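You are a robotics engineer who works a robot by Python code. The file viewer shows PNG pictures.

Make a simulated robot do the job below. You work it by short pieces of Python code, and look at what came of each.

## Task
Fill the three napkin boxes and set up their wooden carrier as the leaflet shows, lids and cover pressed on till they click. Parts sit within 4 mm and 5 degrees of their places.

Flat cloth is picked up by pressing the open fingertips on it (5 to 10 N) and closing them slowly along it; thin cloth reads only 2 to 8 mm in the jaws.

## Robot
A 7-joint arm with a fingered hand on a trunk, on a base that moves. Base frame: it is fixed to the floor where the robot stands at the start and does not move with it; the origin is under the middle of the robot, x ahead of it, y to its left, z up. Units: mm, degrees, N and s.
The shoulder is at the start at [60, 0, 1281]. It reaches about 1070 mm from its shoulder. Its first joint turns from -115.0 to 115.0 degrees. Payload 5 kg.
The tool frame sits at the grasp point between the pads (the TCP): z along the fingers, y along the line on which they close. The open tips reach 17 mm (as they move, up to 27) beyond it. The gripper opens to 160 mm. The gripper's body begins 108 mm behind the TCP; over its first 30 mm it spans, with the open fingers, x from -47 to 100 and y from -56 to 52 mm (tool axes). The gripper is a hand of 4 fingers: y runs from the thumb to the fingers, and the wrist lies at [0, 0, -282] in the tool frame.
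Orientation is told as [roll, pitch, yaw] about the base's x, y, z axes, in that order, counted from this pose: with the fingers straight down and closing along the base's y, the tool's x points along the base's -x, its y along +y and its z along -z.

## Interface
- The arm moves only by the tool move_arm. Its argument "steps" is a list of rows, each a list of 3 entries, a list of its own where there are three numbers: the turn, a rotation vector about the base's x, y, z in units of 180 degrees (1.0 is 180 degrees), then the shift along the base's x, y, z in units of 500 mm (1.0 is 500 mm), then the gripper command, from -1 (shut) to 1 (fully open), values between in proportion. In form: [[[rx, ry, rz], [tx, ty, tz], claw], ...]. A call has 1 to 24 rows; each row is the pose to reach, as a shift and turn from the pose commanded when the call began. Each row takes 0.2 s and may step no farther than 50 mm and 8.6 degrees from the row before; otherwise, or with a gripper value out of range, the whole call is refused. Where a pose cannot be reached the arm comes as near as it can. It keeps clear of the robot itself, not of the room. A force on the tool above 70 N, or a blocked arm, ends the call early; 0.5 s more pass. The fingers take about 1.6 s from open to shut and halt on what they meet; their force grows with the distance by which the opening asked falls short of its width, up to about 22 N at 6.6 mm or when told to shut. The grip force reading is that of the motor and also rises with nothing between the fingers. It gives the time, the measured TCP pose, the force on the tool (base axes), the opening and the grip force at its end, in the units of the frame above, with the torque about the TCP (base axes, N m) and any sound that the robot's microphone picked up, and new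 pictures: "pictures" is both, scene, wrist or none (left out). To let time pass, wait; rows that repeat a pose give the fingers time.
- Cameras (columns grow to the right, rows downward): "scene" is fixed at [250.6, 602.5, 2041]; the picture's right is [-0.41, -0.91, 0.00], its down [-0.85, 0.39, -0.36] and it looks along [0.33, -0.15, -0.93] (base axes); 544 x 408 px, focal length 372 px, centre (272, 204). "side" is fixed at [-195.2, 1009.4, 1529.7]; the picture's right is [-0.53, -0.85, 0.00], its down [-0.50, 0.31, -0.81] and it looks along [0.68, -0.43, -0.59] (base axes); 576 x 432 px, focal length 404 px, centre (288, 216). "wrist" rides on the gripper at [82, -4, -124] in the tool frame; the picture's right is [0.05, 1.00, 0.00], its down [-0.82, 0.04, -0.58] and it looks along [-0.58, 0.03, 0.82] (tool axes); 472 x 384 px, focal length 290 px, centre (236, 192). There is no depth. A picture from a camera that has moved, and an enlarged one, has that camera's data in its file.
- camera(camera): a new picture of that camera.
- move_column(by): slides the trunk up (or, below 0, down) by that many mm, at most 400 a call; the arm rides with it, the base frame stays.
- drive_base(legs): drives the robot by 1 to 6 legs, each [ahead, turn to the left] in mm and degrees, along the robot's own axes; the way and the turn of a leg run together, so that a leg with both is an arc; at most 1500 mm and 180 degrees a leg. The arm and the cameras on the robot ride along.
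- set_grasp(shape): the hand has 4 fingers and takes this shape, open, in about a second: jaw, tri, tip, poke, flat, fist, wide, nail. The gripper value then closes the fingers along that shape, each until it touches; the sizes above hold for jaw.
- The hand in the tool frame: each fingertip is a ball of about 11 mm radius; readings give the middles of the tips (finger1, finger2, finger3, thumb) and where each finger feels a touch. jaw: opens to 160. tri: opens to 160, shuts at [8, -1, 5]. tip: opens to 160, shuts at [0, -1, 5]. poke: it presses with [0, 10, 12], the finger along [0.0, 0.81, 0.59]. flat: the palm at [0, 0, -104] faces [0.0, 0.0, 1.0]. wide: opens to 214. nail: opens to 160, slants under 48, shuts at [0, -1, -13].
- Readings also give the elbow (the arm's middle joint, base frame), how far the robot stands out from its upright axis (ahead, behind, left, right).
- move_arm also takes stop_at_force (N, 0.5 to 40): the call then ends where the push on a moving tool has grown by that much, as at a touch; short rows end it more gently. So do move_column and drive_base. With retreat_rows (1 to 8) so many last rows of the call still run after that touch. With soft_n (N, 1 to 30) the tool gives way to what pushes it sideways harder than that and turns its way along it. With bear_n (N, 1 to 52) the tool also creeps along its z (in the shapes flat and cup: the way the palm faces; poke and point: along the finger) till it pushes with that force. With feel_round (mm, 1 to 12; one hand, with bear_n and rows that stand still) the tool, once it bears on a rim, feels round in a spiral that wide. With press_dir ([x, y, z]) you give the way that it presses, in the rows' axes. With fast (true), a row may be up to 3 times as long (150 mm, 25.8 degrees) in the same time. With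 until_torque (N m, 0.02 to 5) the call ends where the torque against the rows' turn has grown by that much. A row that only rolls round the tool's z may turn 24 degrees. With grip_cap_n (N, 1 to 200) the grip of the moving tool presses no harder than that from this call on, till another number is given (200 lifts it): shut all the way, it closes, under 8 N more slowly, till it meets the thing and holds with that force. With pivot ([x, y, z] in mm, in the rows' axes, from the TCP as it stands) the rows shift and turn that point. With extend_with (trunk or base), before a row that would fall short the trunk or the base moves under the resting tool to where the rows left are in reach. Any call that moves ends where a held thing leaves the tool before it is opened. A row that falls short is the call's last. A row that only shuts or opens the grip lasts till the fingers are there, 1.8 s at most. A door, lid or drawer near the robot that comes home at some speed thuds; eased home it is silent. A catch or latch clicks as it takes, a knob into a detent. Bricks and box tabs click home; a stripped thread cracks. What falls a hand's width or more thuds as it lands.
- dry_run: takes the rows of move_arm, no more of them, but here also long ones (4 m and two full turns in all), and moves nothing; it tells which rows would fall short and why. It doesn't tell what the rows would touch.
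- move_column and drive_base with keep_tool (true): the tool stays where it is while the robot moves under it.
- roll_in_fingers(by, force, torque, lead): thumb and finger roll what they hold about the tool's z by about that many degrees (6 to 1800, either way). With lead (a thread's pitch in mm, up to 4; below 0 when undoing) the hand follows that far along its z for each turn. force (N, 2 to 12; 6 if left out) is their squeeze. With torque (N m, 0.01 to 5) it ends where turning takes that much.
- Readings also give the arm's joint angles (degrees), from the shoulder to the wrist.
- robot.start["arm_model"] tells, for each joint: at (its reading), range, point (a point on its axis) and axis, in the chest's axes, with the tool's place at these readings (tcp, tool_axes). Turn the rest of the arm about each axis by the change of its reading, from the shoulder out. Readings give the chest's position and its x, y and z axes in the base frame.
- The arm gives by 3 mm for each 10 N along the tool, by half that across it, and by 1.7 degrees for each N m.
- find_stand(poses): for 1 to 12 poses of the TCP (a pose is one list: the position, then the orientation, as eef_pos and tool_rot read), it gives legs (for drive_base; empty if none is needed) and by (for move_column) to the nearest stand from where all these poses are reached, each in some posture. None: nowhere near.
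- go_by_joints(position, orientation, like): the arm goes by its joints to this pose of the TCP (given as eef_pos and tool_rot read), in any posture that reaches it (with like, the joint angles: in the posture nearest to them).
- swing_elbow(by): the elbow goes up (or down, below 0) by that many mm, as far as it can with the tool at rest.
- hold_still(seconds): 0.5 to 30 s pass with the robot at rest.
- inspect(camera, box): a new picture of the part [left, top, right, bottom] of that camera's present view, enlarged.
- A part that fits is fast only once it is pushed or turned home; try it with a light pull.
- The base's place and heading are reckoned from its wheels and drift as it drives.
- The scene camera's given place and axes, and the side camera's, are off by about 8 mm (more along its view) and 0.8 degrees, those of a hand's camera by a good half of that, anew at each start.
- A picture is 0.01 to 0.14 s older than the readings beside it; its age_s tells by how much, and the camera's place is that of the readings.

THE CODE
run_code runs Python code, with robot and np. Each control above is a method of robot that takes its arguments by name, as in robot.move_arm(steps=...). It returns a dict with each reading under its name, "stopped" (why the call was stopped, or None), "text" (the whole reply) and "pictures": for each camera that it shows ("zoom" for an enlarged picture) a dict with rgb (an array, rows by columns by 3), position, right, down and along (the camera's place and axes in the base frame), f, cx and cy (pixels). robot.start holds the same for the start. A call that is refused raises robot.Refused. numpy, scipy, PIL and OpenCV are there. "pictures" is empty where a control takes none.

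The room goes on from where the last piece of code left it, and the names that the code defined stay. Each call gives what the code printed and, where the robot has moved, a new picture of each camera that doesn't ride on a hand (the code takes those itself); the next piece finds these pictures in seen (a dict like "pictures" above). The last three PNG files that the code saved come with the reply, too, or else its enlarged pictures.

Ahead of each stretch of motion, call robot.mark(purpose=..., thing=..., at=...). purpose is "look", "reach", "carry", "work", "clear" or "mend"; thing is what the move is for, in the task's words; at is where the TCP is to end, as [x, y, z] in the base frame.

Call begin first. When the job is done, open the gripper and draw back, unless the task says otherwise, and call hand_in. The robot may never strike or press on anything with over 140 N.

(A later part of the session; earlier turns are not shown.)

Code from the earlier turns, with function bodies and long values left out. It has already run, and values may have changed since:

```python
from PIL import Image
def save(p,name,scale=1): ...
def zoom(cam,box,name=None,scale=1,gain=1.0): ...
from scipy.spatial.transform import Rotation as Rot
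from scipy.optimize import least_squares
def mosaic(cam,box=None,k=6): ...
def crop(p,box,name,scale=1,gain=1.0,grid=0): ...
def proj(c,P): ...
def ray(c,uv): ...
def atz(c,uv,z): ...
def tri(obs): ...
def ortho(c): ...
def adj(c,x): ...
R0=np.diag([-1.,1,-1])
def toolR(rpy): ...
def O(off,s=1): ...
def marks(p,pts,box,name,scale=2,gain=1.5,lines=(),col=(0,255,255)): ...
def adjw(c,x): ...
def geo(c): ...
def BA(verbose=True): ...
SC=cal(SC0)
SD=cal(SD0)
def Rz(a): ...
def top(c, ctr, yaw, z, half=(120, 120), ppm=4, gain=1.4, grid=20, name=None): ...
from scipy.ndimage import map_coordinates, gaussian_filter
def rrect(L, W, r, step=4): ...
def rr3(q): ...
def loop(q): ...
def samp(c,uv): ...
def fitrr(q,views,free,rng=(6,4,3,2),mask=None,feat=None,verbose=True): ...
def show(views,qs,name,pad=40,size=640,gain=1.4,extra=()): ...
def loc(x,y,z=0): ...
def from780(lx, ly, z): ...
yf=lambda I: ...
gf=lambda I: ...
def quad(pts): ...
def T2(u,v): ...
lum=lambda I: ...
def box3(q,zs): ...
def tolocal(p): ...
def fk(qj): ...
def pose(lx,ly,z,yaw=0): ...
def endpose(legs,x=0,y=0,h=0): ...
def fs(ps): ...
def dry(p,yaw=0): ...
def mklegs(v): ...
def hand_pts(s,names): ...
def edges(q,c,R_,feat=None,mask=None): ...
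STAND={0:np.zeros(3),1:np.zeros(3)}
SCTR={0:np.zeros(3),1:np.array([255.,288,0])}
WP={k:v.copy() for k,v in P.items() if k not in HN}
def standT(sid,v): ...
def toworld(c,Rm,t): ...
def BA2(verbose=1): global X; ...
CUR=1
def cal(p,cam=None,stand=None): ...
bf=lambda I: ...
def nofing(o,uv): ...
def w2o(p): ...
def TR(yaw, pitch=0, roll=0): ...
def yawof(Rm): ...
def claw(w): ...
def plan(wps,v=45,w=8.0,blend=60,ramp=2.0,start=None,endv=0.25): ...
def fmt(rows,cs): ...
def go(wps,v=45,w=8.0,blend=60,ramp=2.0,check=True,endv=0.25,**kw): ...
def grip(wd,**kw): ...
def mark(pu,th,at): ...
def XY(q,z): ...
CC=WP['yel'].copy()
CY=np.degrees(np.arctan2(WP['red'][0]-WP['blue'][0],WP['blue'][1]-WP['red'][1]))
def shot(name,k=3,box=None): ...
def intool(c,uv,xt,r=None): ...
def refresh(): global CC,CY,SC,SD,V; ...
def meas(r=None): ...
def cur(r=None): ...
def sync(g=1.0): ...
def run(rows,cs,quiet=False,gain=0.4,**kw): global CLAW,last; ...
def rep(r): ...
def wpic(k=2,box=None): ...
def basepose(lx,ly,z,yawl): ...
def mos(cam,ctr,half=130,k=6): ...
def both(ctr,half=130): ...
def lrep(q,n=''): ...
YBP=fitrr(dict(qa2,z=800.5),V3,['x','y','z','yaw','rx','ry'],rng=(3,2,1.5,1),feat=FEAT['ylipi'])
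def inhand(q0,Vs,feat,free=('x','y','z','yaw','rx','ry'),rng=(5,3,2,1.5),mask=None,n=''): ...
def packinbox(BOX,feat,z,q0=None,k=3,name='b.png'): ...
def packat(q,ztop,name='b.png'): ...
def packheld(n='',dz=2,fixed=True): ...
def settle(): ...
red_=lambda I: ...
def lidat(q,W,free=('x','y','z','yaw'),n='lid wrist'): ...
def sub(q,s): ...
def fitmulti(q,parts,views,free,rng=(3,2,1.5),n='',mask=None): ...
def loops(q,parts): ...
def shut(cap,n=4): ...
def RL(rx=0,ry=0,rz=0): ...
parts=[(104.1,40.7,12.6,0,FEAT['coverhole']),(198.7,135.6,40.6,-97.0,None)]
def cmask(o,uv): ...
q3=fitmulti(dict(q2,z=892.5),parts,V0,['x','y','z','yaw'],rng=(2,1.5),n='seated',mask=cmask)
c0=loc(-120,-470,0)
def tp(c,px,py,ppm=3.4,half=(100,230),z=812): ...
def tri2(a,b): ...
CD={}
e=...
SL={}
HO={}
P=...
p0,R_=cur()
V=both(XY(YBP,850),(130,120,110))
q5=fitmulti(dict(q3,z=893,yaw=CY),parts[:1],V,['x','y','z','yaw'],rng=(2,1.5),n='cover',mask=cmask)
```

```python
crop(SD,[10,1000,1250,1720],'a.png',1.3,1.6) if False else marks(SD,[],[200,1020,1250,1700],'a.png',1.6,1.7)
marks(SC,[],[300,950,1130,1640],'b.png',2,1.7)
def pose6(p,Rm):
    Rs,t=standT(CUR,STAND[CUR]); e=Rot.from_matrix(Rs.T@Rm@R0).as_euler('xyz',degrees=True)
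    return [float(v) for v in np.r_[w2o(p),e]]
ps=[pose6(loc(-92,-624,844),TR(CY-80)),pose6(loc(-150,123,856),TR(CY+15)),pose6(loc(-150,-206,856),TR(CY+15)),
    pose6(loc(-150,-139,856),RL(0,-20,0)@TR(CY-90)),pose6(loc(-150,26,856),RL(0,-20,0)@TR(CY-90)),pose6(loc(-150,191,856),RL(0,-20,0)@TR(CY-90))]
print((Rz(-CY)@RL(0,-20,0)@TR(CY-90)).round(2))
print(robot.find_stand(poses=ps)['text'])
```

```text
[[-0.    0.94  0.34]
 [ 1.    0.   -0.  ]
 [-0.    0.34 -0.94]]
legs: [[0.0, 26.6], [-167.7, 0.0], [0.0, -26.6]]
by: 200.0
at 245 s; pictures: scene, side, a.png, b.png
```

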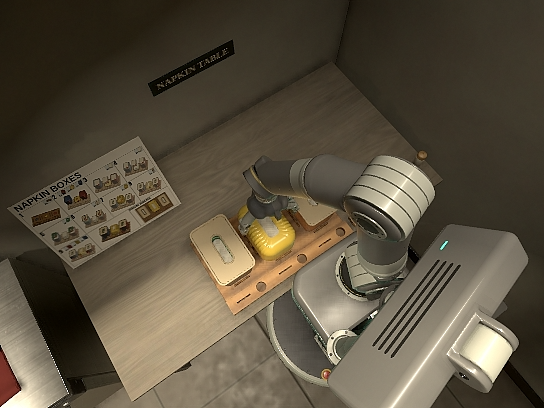

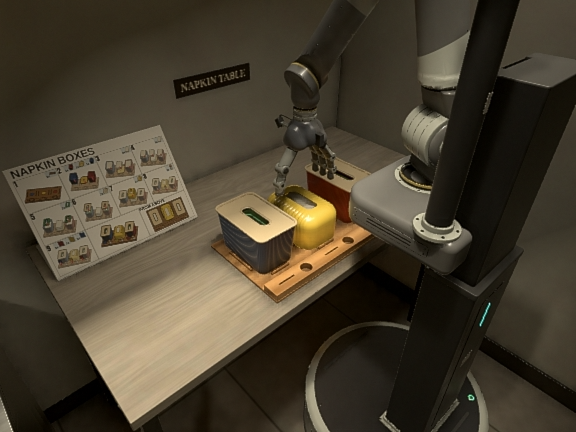

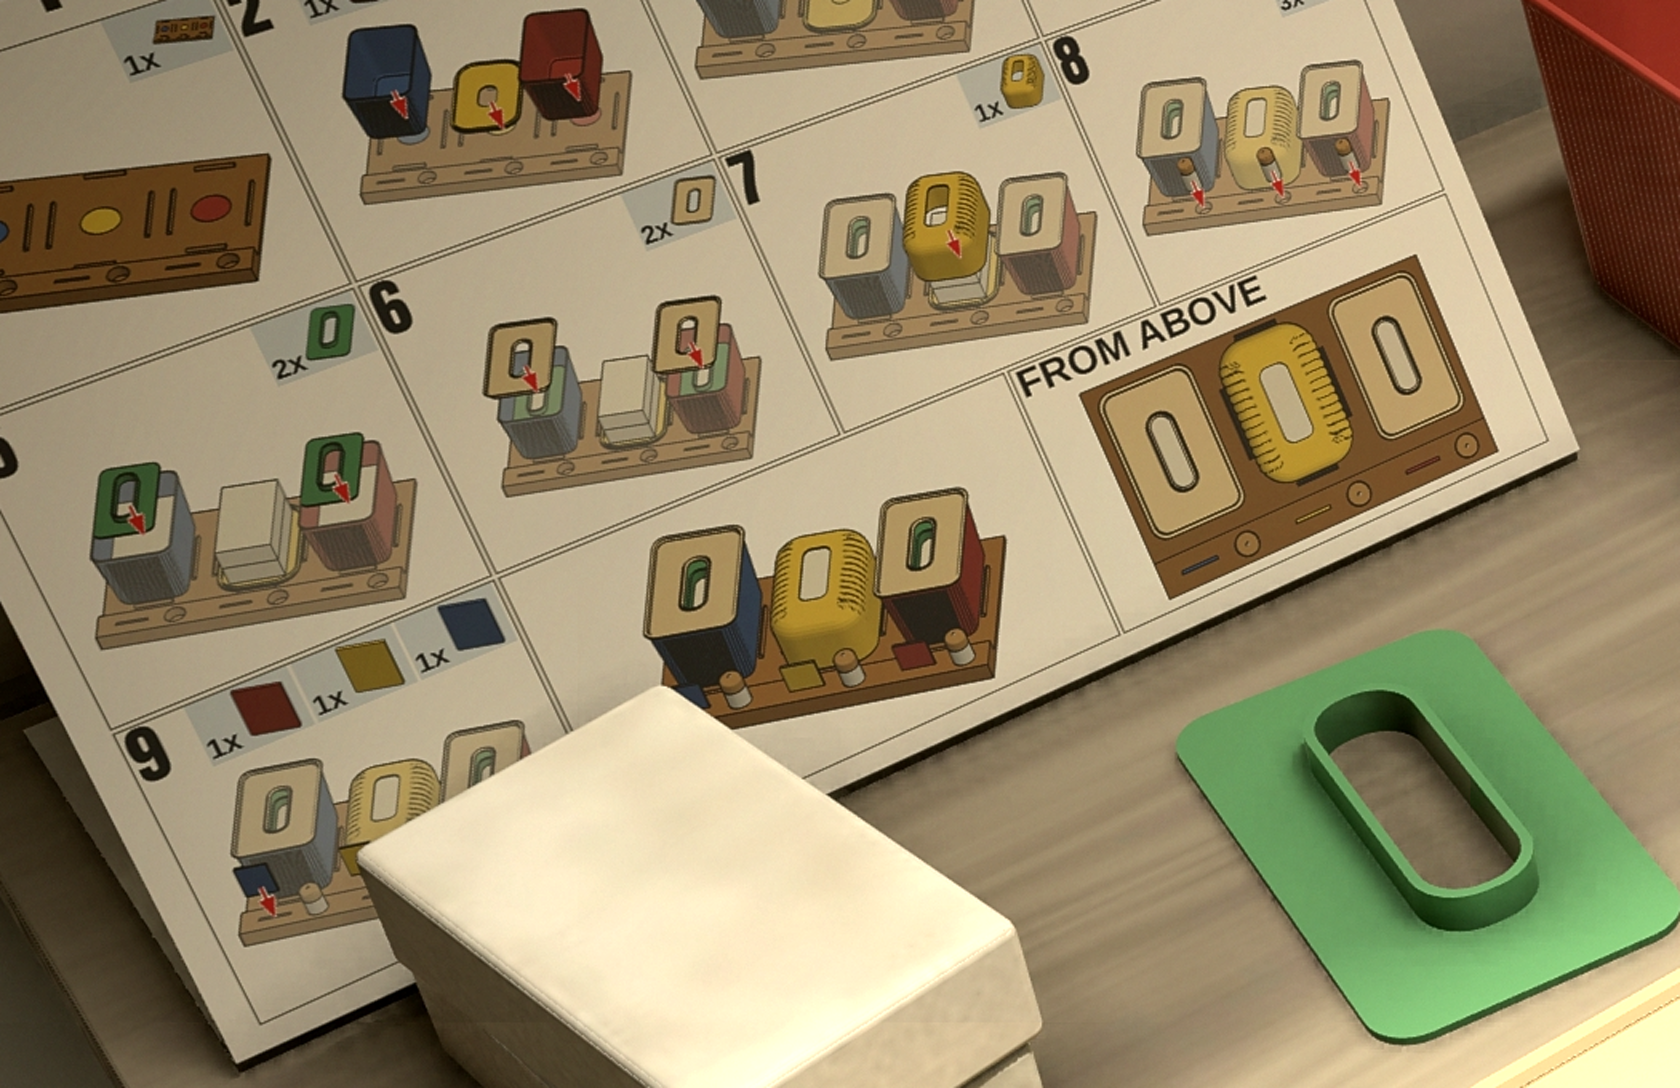

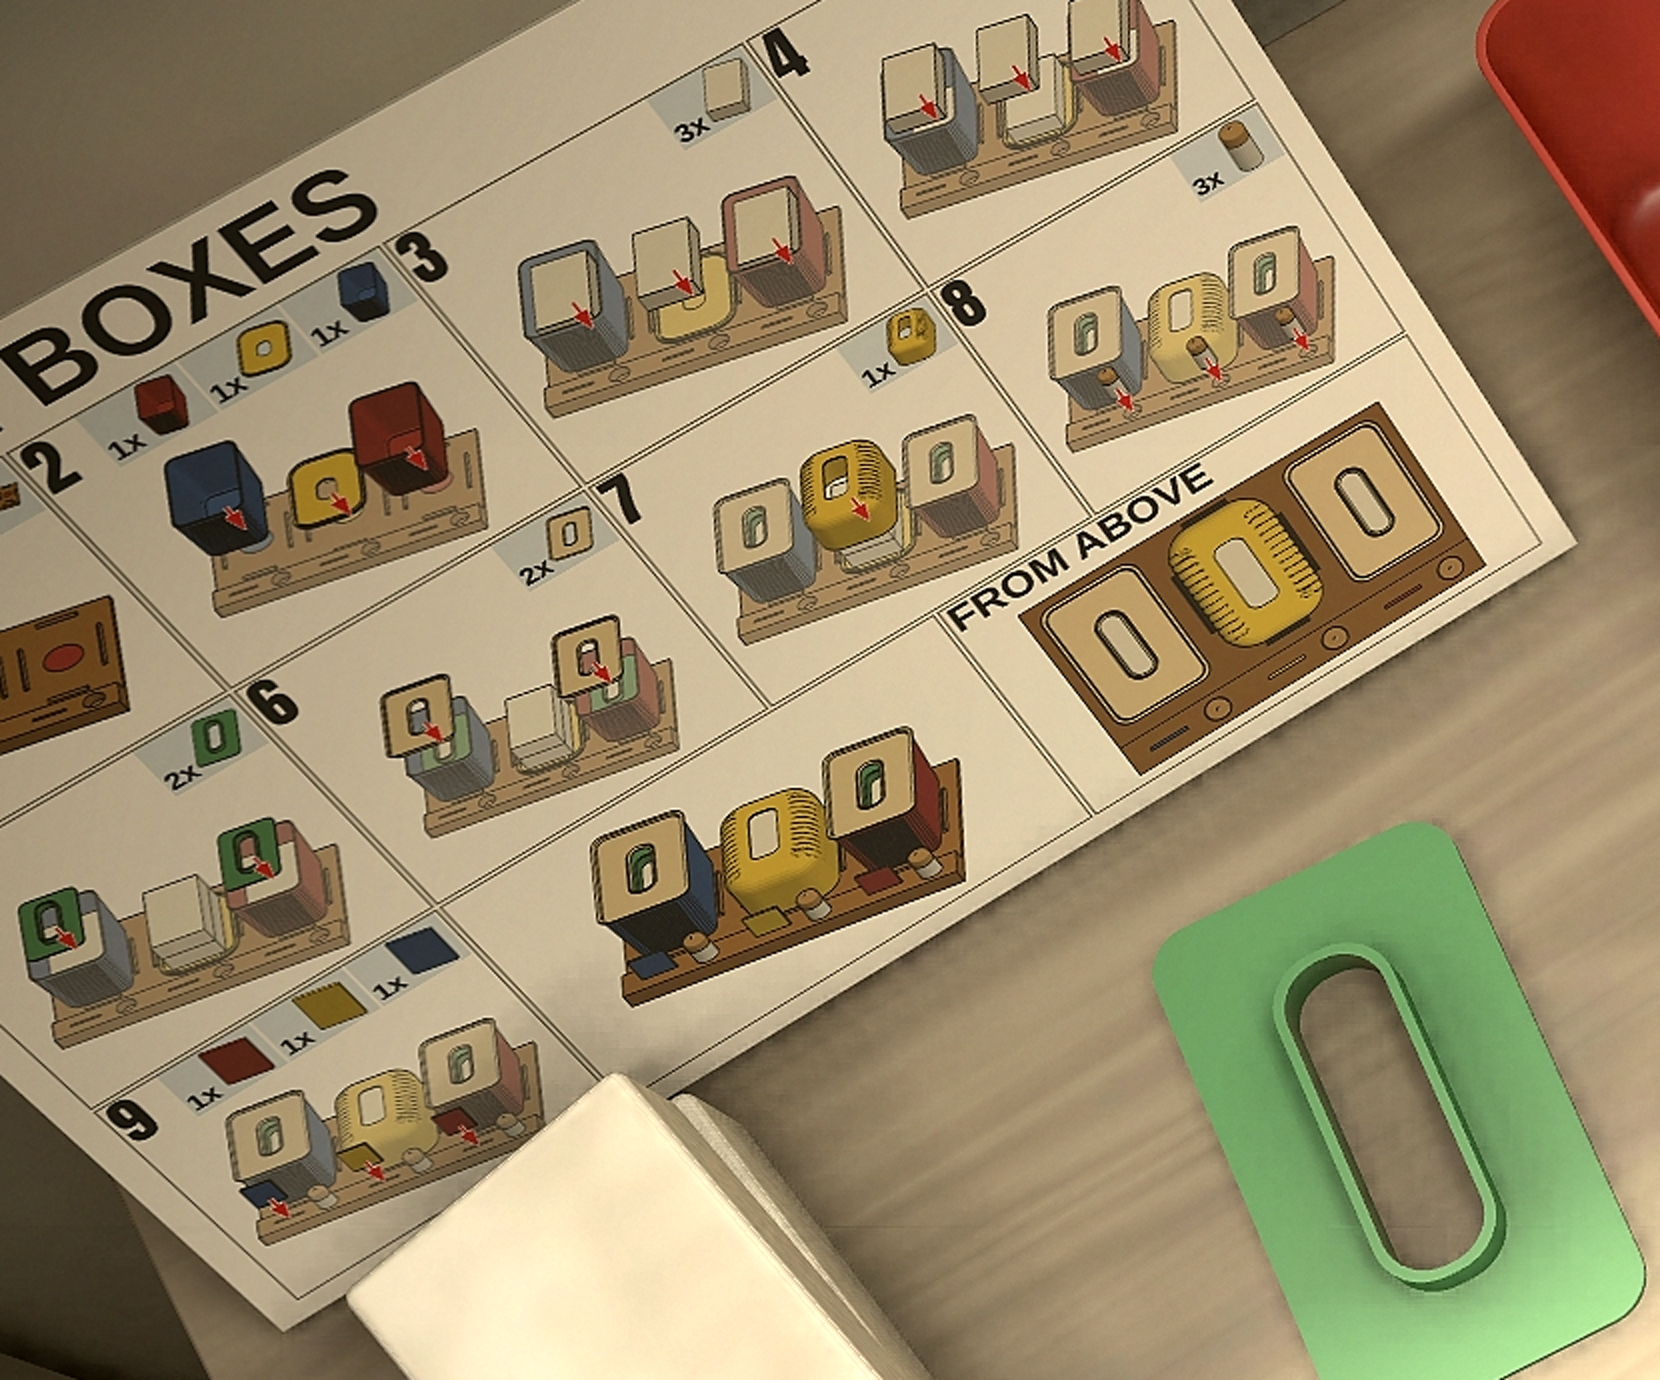

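```python
def dry(poses,shift=np.zeros(3)):
    p0,R_0=cur(); Rm,_=standT(CUR,STAND[CUR]); rows=[]; prev=np.zeros(3)
    for p,Rr in poses:
        rv=np.degrees(Rot.from_matrix(Rr@R_0.T).as_rotvec())
        rows.append(np.r_[Rm.T@(p+shift-p0),Rm.T@rv])
    return robot.dry_run(steps=fmt(np.array(rows),[0.0]*len(rows)))['text']
sh=Rz(9.2)@np.array([260,0,0])
LEAN=lambda a,yaw=-90: RL(0,-a,0)@TR(CY+yaw)
seq=[(loc(-200,-300,950),TR(CY-130)),(loc(-162,-513,900),TR(CY-90)),(loc(-162,-513,844),TR(CY-90)),(loc(-162,-513,940),TR(CY-90)),(loc(-170,-150,940),TR(CY-40)),(loc(-150,123,856),TR(CY-5)),
     (loc(-170,-150,940),TR(CY-40)),(loc(-92,-624,900),TR(CY-80)),(loc(-92,-624,844),TR(CY-80)),(loc(-92,-624,940),TR(CY-80)),(loc(-150,-206,856),TR(CY-5))]
print(dry(seq,sh))
seq=[(loc(-200,-300,950),TR(CY-130)),(loc(-149,-368,848),TR(CY-94)),(loc(-149,-368,920),TR(CY-94)),(loc(-170,0,950),LEAN(10)),(loc(-150,191,856),LEAN(22)),(loc(-190,191,920),LEAN(22)),(loc(-150,26,856),LEAN(22)),(loc(-150,-139,856),LEAN(22)),(loc(-190,-139,920),LEAN(22))]
print(dry(seq,sh))
marks(SC,[],[1200,1100,3264,2448],'a.png',0.7,1.8,[np.array([[8+330*np.cos(t),247+330*np.sin(t),0] for t in np.linspace(0,6.3,60)])]);
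```

```text
every row is in reach
fingertips at the last pose, as now bent (base frame): [[704.0, 344.0, 850.0], [734.0, 346.0, 849.0], [764.0, 349.0, 850.0], [748.0, 182.0, 852.0]]
would fall short: row 9 (row 9: joint 4 at its end (1 is at the shoulder); short by 42.0 mm and 0.0 degrees; the last pose is in reach with the trunk moved by -100.0 mm; with extend_with the robot looks for a place from which the rows are in reach)
fingertips at the last pose, as now bent (base frame): [[761.0, 368.0, 945.0], [767.0, 338.0, 944.0], [771.0, 309.0, 945.0], [615.0, 312.0, 885.0]]
at 245 s; pictures: scene, side, a.png
```

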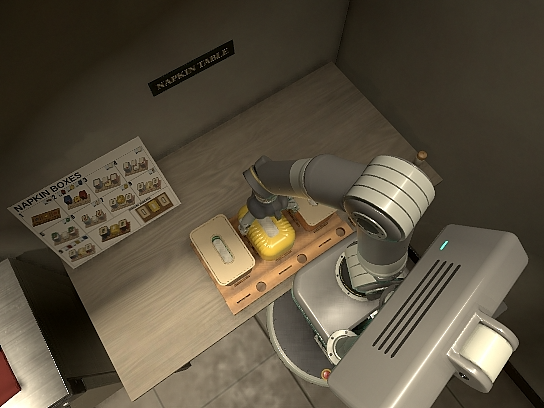

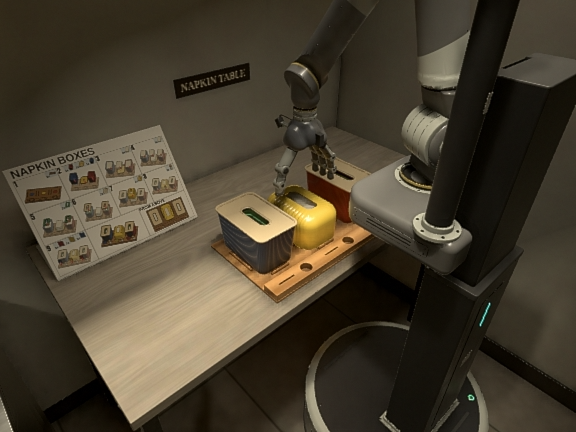

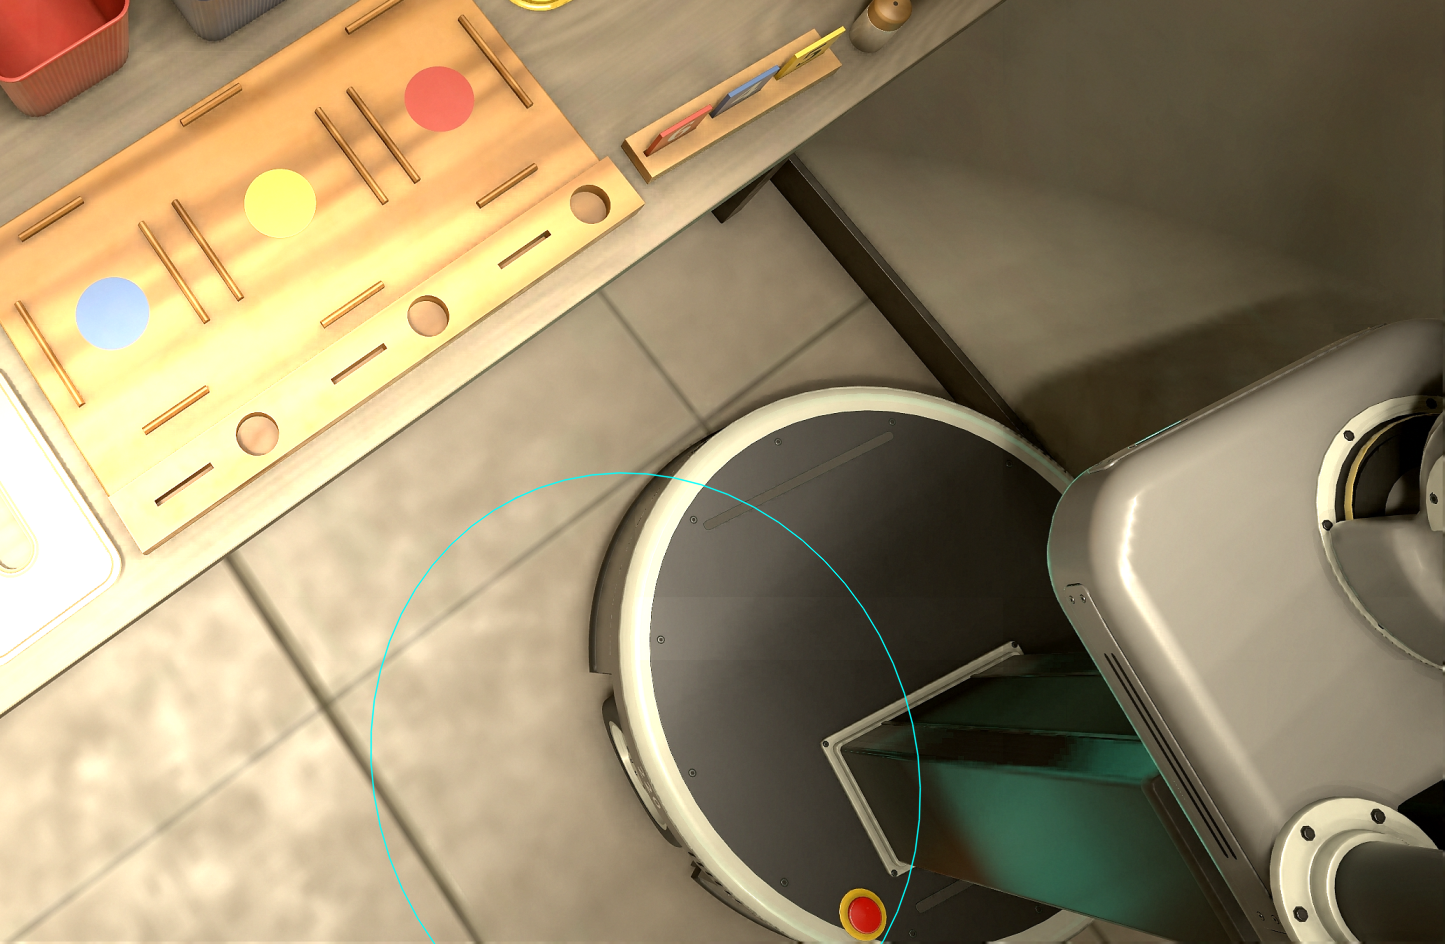

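```python
mark('reach','toothpick jar',cur()[0]-Rz(9.2)@np.array([285,0,0]))
r=robot.drive_base(legs=[[-285,0]]); last=r; print(r['text'])
SCTR[2]=SCTR[1].copy(); STAND[2]=STAND[1].copy(); CUR=2; sync(1.0); rep(r)
p,Rm=meas()
V=[mos('scene',p+[0,0,30],(90,130,100)),mos('side',p+[0,0,30],(90,130,100))]
ft=np.array(r['fingertips']); P=[p+Rm@f for f in ft]
ims=[]
for c in V:
    uv=proj(c,np.array([p+[0,0,20]]))[0]; b=[uv[0]-260,uv[1]-260,uv[0]+260,uv[1]+260]
    ims.append(marks(c,np.array(P),b,None,1.5,1.5))
Image.fromarray(np.hstack([i[:778,:778] for i in ims])).save('a.png')
```

```text
t: 247.5
eef_pos: [318.0, 405.8, 959.7]
tool_rot: [0.0, 0.1, -171.0]
ft_force: [0.0, -0.8, 0.8]
moment: [0.0, 0.02, 0.01]
grip_width: 141.1
gripper_force: 0.0
shape: jaw
fingertips: [[29.7, 80.2, 6.0], [0.0, 79.8, 7.4], [-29.6, 81.2, 5.5], [-0.6, -84.3, 3.9]]
joint angles: [-65.1, 6.9, -47.4, 141.6, -1.0, 39.4, 90.2]
elbow: [80.2, 312.2, 1547.2]
trunk travel left (down, up): [-774.0, 216.0]
robot x, y, heading: [-20.8, 244.0, 8.9]
stands out: [472.0, 302.0, 345.0, 345.0]
chest position: [-24.7, 242.8, 1164.8]
chest axes: [[0.9873, 0.1589, -0.0003], [-0.1589, 0.9873, -0.0001], [0.0003, 0.0002, 1.0]]
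t 247.5 loc [-2.832e+02  9.000e-01  9.597e+02] rpy [0.000e+00 1.000e-01 1.793e+02] F [0.0, -0.8, 0.8] M [0.0, 0.02, 0.01] w 141.1 gf 0.0 stop None
    fingertips: [[29.7, 80.2, 6.0], [0.0, 79.8, 7.4], [-29.6, 81.2, 5.5], [-0.6, -84.3, 3.9]]
    joint angles: [-65.1, 6.9, -47.4, 141.6, -1.0, 39.4, 90.2]
at 248 s; pictures: scene, side, a.png
```

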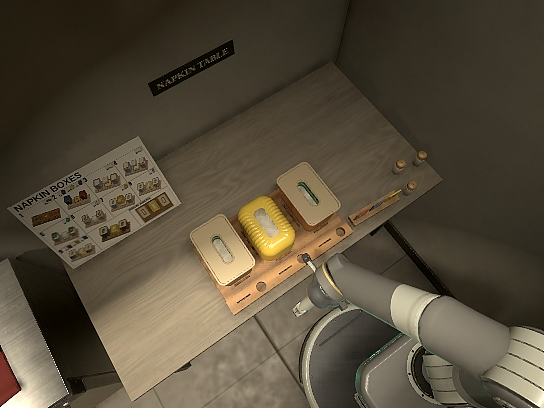

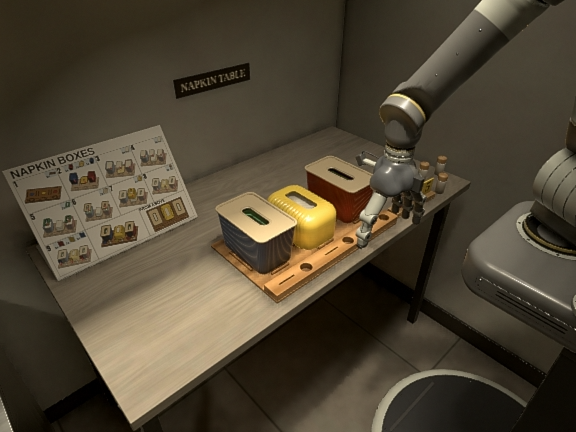

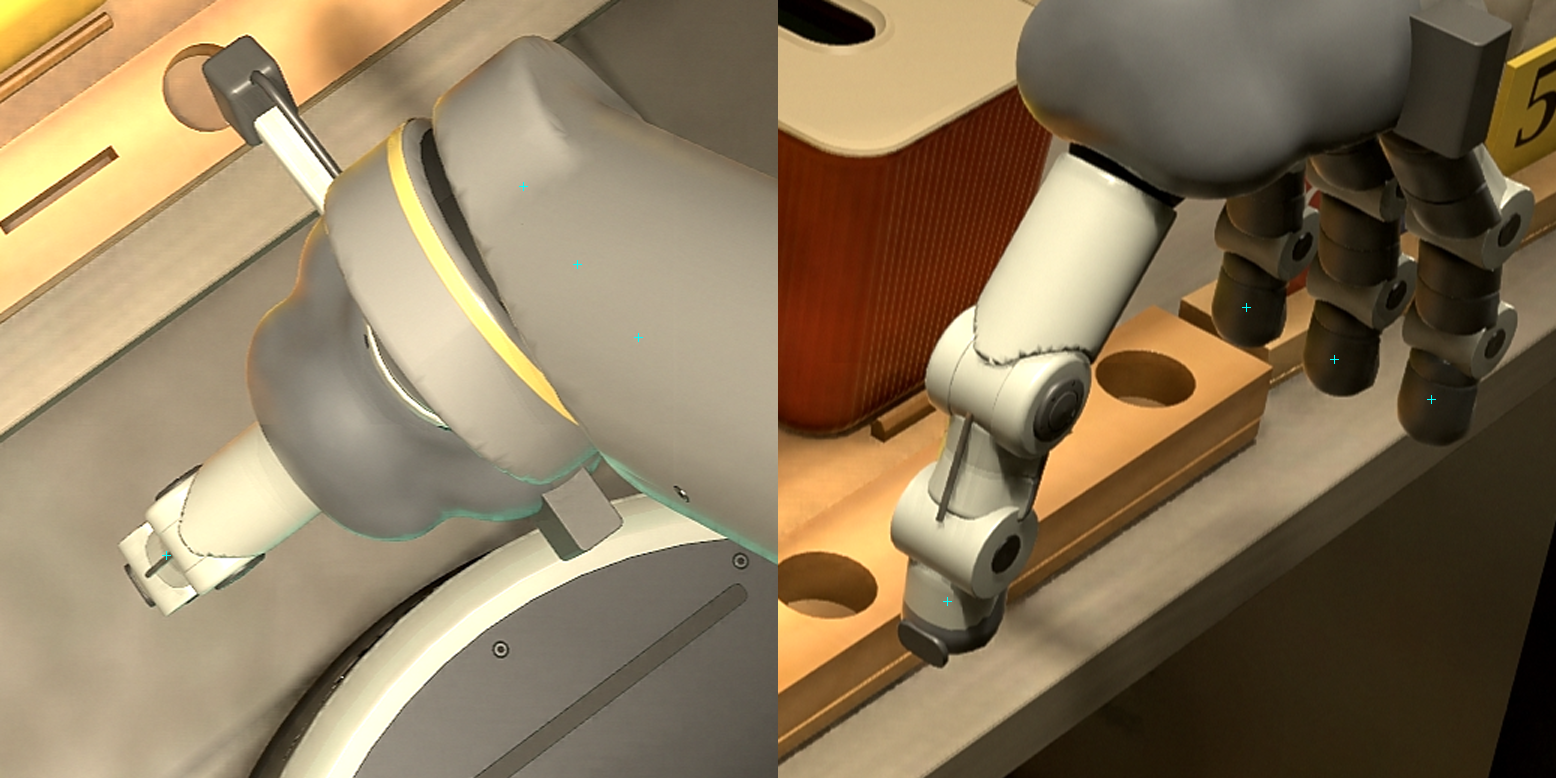

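```python
VJ=both(loc(-120,-520,815),(80,150,60))
JR={}
def circ(P,d,z): return dict(x=P[0],y=P[1],z=z,yaw=CY,L=d,W=d,r=d/2-0.01)
for n in 'ABC':
    JR[n]=circ(WP['jar'+n],32,832)
show(VJ,list(JR.values())+[circ(WP['jar'+n],31,780) for n in 'ABC'],'a.png',pad=50,size=800,gain=1.9);
VR=both(loc(-150,0,812),(40,240,20))
for n in SL: q=fitrr(SL[n],VR,['x','y','yaw'],rng=(1.5,1),feat=lambda I:-lum(I),verbose=False); lrep(q,n)
for n in HO: q=fitrr(HO[n],VR,['x','y'],rng=(1.5,1),feat=lambda I:-lum(I),verbose=False); lrep(q,n)
```

```text
blue local [-150.   190.9  812.1] yaw 0.0 tilt 0 0
yellow local [-149.9   26.2  812.1] yaw 0.02 tilt 0 0
red local [-149.8 -138.6  812.2] yaw 0.14 tilt 0 0
h1 local [-150.   123.1  812.1] yaw 0.0 tilt 0 0
h2 local [-149.9  -41.7  812.1] yaw 0.0 tilt 0 0
h3 local [-149.9 -206.5  812.2] yaw 0.0 tilt 0 0
at 248 s; pictures: a.png
```

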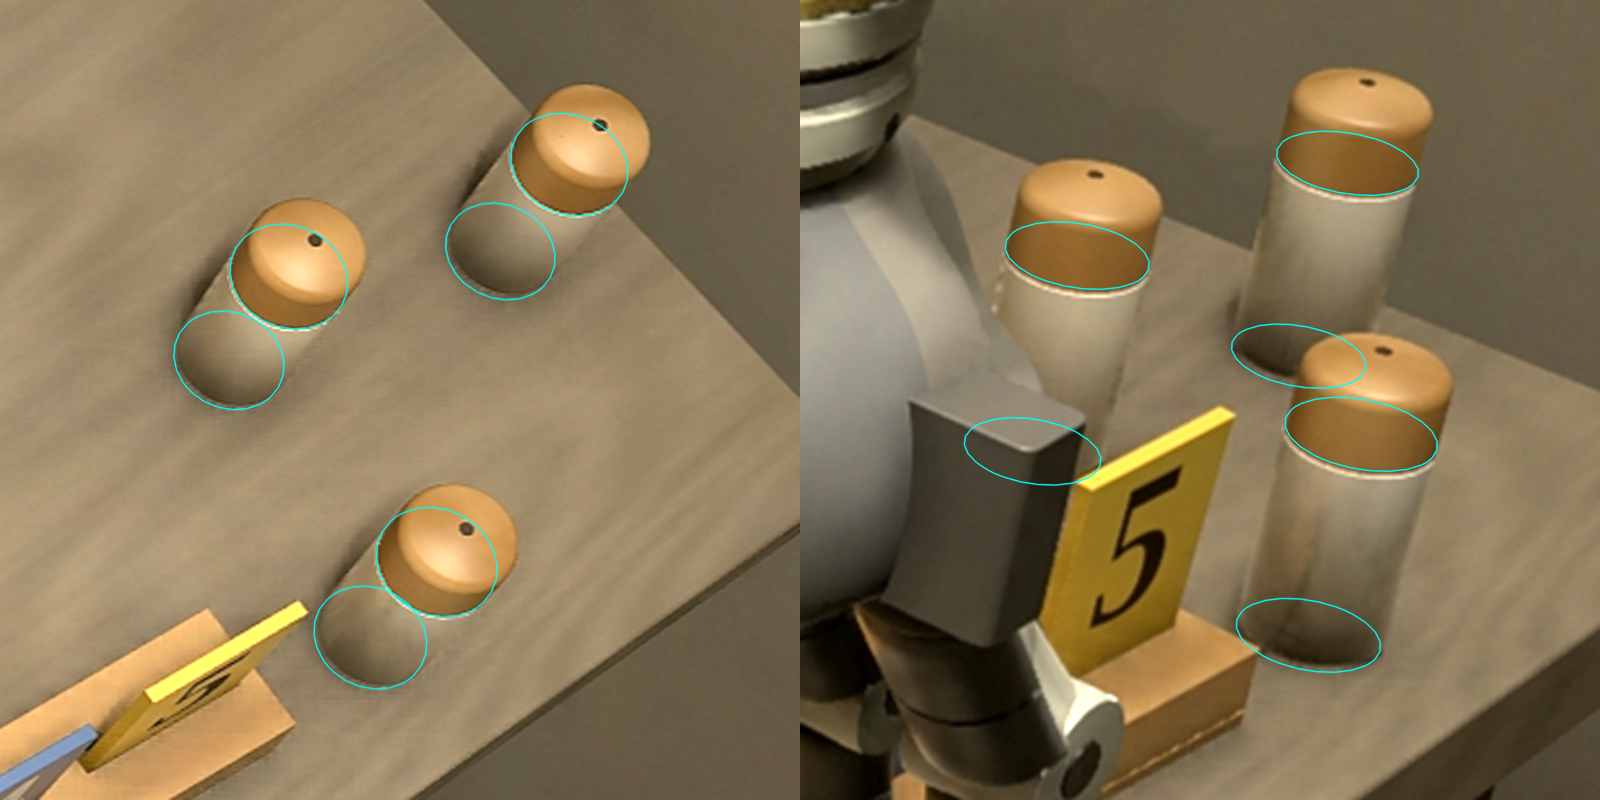

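```python
def dot(c,P,R_=5):
    uv=proj(c,np.array([P]))[0]; ppm=c['f']/((P-c['position'])@c['along']); r=int(R_*ppm)
    x0,y0=int(uv[0])-r,int(uv[1])-r
    I=gaussian_filter(np.asarray(c['rgb'])[y0:y0+2*r+1,x0:x0+2*r+1,0].astype(float),0.7)
    w=np.clip(0.5*(np.median(I)+I.min())+0.15*(np.median(I)-I.min())-I,0,None)
    from scipy.ndimage import label
    lb,_=label(w>0); k=lb[np.unravel_index(I.argmin(),I.shape)]; w=w*(lb==k)
    yy,xx=np.mgrid[:I.shape[0],:I.shape[1]]
    return np.array([x0+(w*xx).sum()/w.sum()+0.5,y0+(w*yy).sum()/w.sum()+0.5])
def tri_uv(cs,uvs):
    A=np.zeros((3,3)); b=np.zeros(3)
    for c,u in zip(cs,uvs):
        d=ray(c,np.array([u]))[0]; d=d/np.linalg.norm(d); M=np.eye(3)-np.outer(d,d); A+=M; b+=M@c['position']
    return np.linalg.solve(A,b)
JT={}
for n in 'ABC':
    JT[n]=tri_uv(VJ,[dot(c,WP['jar'+n]) for c in VJ]); print(n,tolocal(JT[n]).round(1))
TY=[11,13,29,74,91]
FD=np.array([(29.5,-11.5),(31,-12),(44,-15),(78,-20),(87,-20)]); FM=np.array([(51,-50),(52,-50),(58,-52),(73.4,-60),(78,-60)]); TM=np.array([(57,-50),(58,-50),(65,-53),(75,-60),(80,-60)])
def digit(x,ty,thumb=False):
    f=lambda A: np.array([np.interp(ty,TY,A[:,0]),np.interp(ty,TY,A[:,1])])
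    J=[np.array([ty,6.]),f(FD),f(TM if thumb else FM),np.array([37,-112.])]; Rr=[11.5,12.5,15,16] if thumb else [11.5,12,12.5,13]
    out=[]
    for i in range(3):
        for t in np.linspace(0,1,9):
            j=J[i]*(1-t)+J[i+1]*t; rr=Rr[i]*(1-t)+Rr[i+1]*t
            for dx in (-3,3): out.append([x+dx,-j[0] if thumb else j[0],j[1],rr])
    return out
def handS(w,wo=None):
    wo=w if wo is None else wo
    S=digit(0,13+w/2,True)+digit(0,11+w/2)+digit(30,11+wo/2)+digit(-30,11+wo/2)
    for x in(-30,0,30):
        for y in(-36,0,32): S.append([x,y,-128,22])
    S.append([84,-4,-126,20])
    for z in(-170,-210,-250,-282): S.append([0,0,z,48])
    return np.array(S)
def sdbox(P,c,h,r=0,yaw=0):
    d=(P-np.array(c))@Rz(yaw); a=np.abs(d[:,:2])-(np.array(h[:2])-r)
    dxy=np.linalg.norm(np.maximum(a,0),axis=1)+np.minimum(a.max(1),0)-r; dz=np.abs(d[:,2])-h[2]
    return np.hypot(np.maximum(dxy,0),np.maximum(dz,0))+np.minimum(np.maximum(dxy,dz),0)
OB={'bluelid':lambda P:sdbox(P,(0.8,165.6,916),(102,65.2,3),20),'redlid':lambda P:sdbox(P,(0.5,-165.7,916),(102,65.2,3),20),
    'bluebox':lambda P:sdbox(P,(0.8,165.6,853),(98.5,61.5,62),20),'redbox':lambda P:sdbox(P,(0.5,-165.7,853),(98.5,61.5,62),20),
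    'cover':lambda P:sdbox(P,(-0.3,0.9,831),(75.3,44,38),17)-24,'wall':lambda P:P[:,1]+710,'rail':lambda P:sdbox(P,(-150,0,796),(25,245,16))}
def setjar(n,p): OB['jar'+n]=(lambda P,p=np.array(p):sdbox(P,(p[0],p[1],p[2]-37.5),(16,16,35),15.9))
for n in 'ABC': setjar(n,tolocal(JT[n]))
for n in CD: OB['card'+n]=(lambda P,q=CD[n]:sdbox(P,tolocal(XY(q,819)),(2,25,35),0,q['yaw']-CY))
def clear(p,Rm,w,wo=None,skip=()):
    S=handS(w,wo); P=(S[:,:3]@Rm.T+p-np.array([CC[0],CC[1],0]))@Rz(CY)
    d={k:(f(P)-S[:,3]).min() for k,f in OB.items() if k not in skip}; k=min(d,key=d.get); return round(d[k],1),k
for n,sk in [('A',['jarA']),('B',['jarB']),('B',['jarB','jarA']),('C',['jarC']),('C',['jarA','jarB','jarC'])]:
    print(n,sk,[(y,)+clear(JT[n]*[1,1,0]+[0,0,842],TR(CY+y),52,skip=sk) for y in (-180,-150,-120,-90,-70,-50,-30,0)])
for n in HO:
    print(n,[(y,)+clear(XY(HO[n],854),TR(CY+y),42,0,skip=['rail']) for y in (-30,-15,0,10,20,30,165,180)])
```

```text
A [-162.1 -512.3  852.5]
B [ -77.1 -532.5  859. ]
C [ -92.8 -623.8  852.6]
A ['jarA'] [(-180, np.float64(-9.4), 'cardyellow'), (-150, np.float64(4.2), 'jarB'), (-120, np.float64(5.4), 'jarB'), (-90, np.float64(7.2), 'jarB'), (-70, np.float64(-0.5), 'jarB'), (-50, np.float64(-11.2), 'cardyellow'), (-30, np.float64(-7.2), 'cardyellow'), (0, np.float64(-8.0), 'cardyellow')]
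B ['jarB'] [(-180, np.float64(15.9), 'jarC'), (-150, np.float64(7.3), 'jarC'), (-120, np.float64(11.9), 'jarA'), (-90, np.float64(10.6), 'jarA'), (-70, np.float64(22.3), 'jarA'), (-50, np.float64(32.2), 'jarC'), (-30, np.float64(18.2), 'jarC'), (0, np.float64(14.3), 'jarC')]
B ['jarB', 'jarA'] [(-180, np.float64(15.9), 'jarC'), (-150, np.float64(7.3), 'jarC'), (-120, np.float64(26.6), 'jarC'), (-90, np.float64(51.1), 'jarC'), (-70, np.float64(49.2), 'jarC'), (-50, np.float64(32.2), 'jarC'), (-30, np.float64(18.2), 'jarC'), (0, np.float64(14.3), 'jarC')]
C ['jarC'] [(-180, np.float64(11.6), 'jarB'), (-150, np.float64(4.6), 'wall'), (-120, np.float64(14.8), 'wall'), (-90, np.float64(34.2), 'wall'), (-70, np.float64(19.5), 'jarB'), (-50, np.float64(5.9), 'jarB'), (-30, np.float64(8.4), 'jarB'), (0, np.float64(4.0), 'wall')]
C ['jarA', 'jarB', 'jarC'] [(-180, np.float64(13.0), 'wall'), (-150, np.float64(4.6), 'wall'), (-120, np.float64(14.8), 'wall'), (-90, np.float64(34.2), 'wall'), (-70, np.float64(23.7), 'wall'), (-50, np.float64(18.1), 'wall'), (-30, np.float64(11.5), 'wall'), (0, np.float64(4.0), 'wall')]
h1 [(-30, np.float64(-14.3), 'bluebox'), (-15, np.float64(-8.2), 'bluelid'), (0, np.float64(3.2), 'bluelid'), (10, np.float64(10.2), 'bluebox'), (20, np.float64(13.5), 'bluebox'), (30, np.float64(17.7), 'bluebox'), (165, np.float64(14.3), 'bluelid'), (180, np.float64(9.6), 'bluebox')]
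h2 [(-30, np.float64(-7.1), 'cover'), (-15, np.float64(-2.2), 'cover'), (0, np.float64(5.3), 'cover'), (10, np.float64(8.2), 'cover'), (20, np.float64(11.6), 'cover'), (30, np.float64(5.7), 'redlid'), (165, np.float64(18.8), 'cover'), (180, np.float64(11.6), 'cover')]
h3 [(-30, np.float64(-14.7), 'redbox'), (-15, np.float64(-8.6), 'redlid'), (0, np.float64(2.8), 'redlid'), (10, np.float64(9.8), 'redbox'), (20, np.float64(13.1), 'redbox'), (30, np.float64(17.3), 'redbox'), (165, np.float64(13.8), 'redlid'), (180, np.float64(8.7), 'redbox')]
at 248 s; pictures: none, as the robot has not moved
```

```python
JT['B']=loc(-75.3,-536.5,852.5); setjar('B',tolocal(JT['B']))
def checkpath(wps,w=None,wo=None,skip=(),held=None,**kw):
    rows,cs=plan(wps,**kw); p0,R_0=cur(); Rs,_=standT(CUR,STAND[CUR]); out=[]
    for rw,c in zip(rows,cs):
        p=p0+Rs@rw[:3]; Rm=Rot.from_rotvec(np.radians(Rs@rw[3:])).as_matrix()@R_0
        d=clear(p,Rm,(c+1)*80 if w is None else w,wo,skip)
        if held is not None:
            P=(held[:,:3]@Rm.T+p-np.array([CC[0],CC[1],0]))@Rz(CY)
            dd={k:(f(P)-held[:,3]).min() for k,f in OB.items() if k not in skip}; k=min(dd,key=dd.get); d=d+(round(dd[k],1),k)
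        out.append(d)
    print(len(rows),[tuple(float(v) if not isinstance(v,str) else v for v in o) for o in out])
def jargrasp(n,yaw,z=842):
    Rm=TR(CY+yaw); return JT[n]*[1,1,0]+[0,0,z]-Rm@np.array([0,-1.0,0]),Rm
PG,RG=jargrasp('B',-50)
wps=[(loc(-190,-330,950),TR(CY-100),56),(PG+[0,0,85],RG,56),(PG+[0,0,36],RG,56)]
checkpath(wps,blend=[80,45,10])
mark('reach','toothpick jar',PG)
r=go(wps,blend=[80,45,10],grip_cap_n=8)
W=wpic(2)
marks(W,np.array([JT[n] for n in 'ABC']),[0,0,944,768],'a.png',1.3,1.5,[loop(circ(JT[n],32,831)) for n in 'ABC']+[loop(q) for q in CD.values()]);
```

```text
19 [(146.2, 'rail'), (132.0, 'redlid'), (113.0, 'redlid'), (98.9, 'redlid'), (87.4, 'redlid'), (76.8, 'redlid'), (67.2, 'redlid'), (60.5, 'redlid'), (61.8, 'redlid'), (70.5, 'redlid'), (77.0, 'cardblue'), (75.7, 'cardblue'), (76.0, 'cardblue'), (68.6, 'cardyellow'), (65.3, 'cardyellow'), (65.0, 'jarA'), (52.5, 'jarB'), (29.5, 'jarB'), (21.1, 'jarB')]
t 251.8 loc [ -74.9 -538.3  880.1] rpy [  0.    0.3 -50. ] F [0.4, 0.3, -0.1] M [-0.01, -0.01, -0.01] w 56.3 gf 0.0 stop None
    fingertips: [[31.1, 38.0, 6.5], [-0.5, 38.6, 6.1], [-29.3, 38.2, 6.5], [-0.3, -40.4, 4.4]]
    joint angles: [30.9, 54.6, -14.8, 72.8, -2.6, 64.0, -106.2]
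    dev [-0.4 -2.5  2.1]
at 252 s; pictures: scene, side, a.png
```

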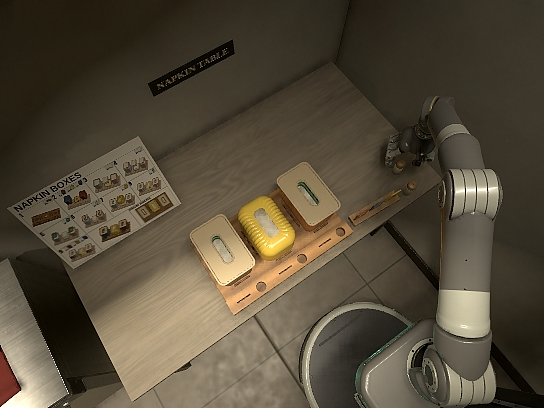

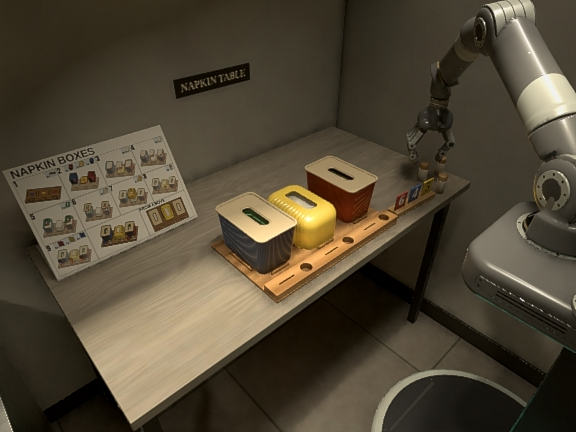

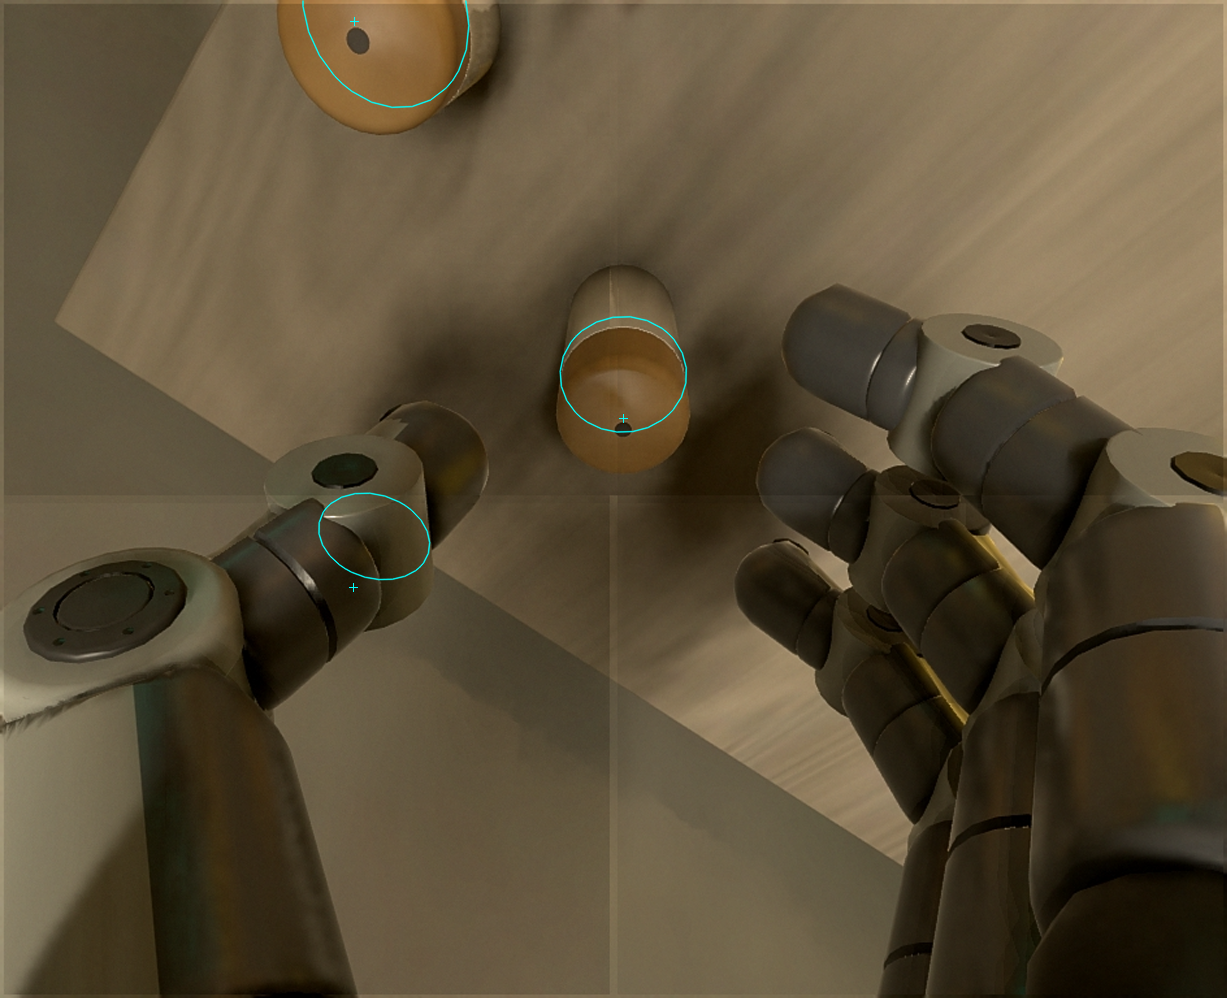

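```python
uA=dot(W,JT['A']+Rz(CY)@[2,-2,0],4.5); uB=dot(W,JT['B']+Rz(CY)@[2,-2,0],4.5); print(uA*1.3,uB*1.3)
for n,u in (('A',uA),('B',uB)):
    print(n,(Rz(-CY)@(np.ravel(atz(W,np.array([u]),852.5))-JT[n])).round(2))
f=lambda d: np.r_[proj(W,np.array([JT['A']+d]))[0]-uA,proj(W,np.array([JT['B']+d]))[0]-uB]
s=least_squares(f,np.zeros(3)); print(Rz(-CY)@s.x,s.fun)
r2=robot.camera(camera='wrist'); print(r2.keys()); print(r2.get('eef_pos'),last['eef_pos'],r2.get('tool_rot'),last['tool_rot'])
p,Rm=meas(); print(Rm.T@(W['position']-p))
```

```text
[358.07067487  41.09254106] [623.18727604 429.66130855]
A [ 1.95 -2.09  0.04]
B [ 1.99 -2.32  0.  ]
[ 1.94827023 -2.13110235  0.14688439] [-0.25555594  0.17511354  0.34076782 -0.23350382]
dict_keys(['stopped', 'text', 'taken', 'pictures'])
None [614.3, -90.5, 880.1] None [0.0, 0.3, -40.3]
[  85.62716648   -5.37397099 -124.94871743]
at 252 s; pictures: none, as the robot has not moved
```

```python
d=Rz(CY)@np.array([1.97,-2.2,0]); STAND[2]=STAND[2]-np.r_[d[:2],0]; sync(0.6)
PG,RG=jargrasp('B',-50)
r=go([(PG,RG,48)],v=22,ramp=1.0)
W=wpic(2); u=dot(W,JT['B'],4.5); p,Rm=meas(); P=np.ravel(atz(W,np.array([u]),852.5)); print('jar in tool',(Rm.T@(P-p)).round(1))
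marks(W,np.array([JT['B']]),[200,100,750,600],'a.png',1.6,1.5,[loop(circ(JT['B'],32,831))]);
```

```text
t 252.8 loc [ -75.4 -535.   841.2] rpy [ -0.   -0.2 -50. ] F [0.4, 0.9, -0.9] M [0.01, -0.03, 0.0] w 47.5 gf 0.0 stop None
    fingertips: [[29.9, 33.0, 5.9], [-0.1, 33.4, 6.6], [-30.0, 33.4, 6.6], [-0.3, -36.2, 3.6]]
    joint angles: [30.3, 58.1, -15.4, 72.5, 0.6, 60.0, -106.0]
    dev [-0.8  0.9 -0.8]
jar in tool [ -2.5  -1.1 -11.3]
at 253 s; pictures: scene, side, a.png
```

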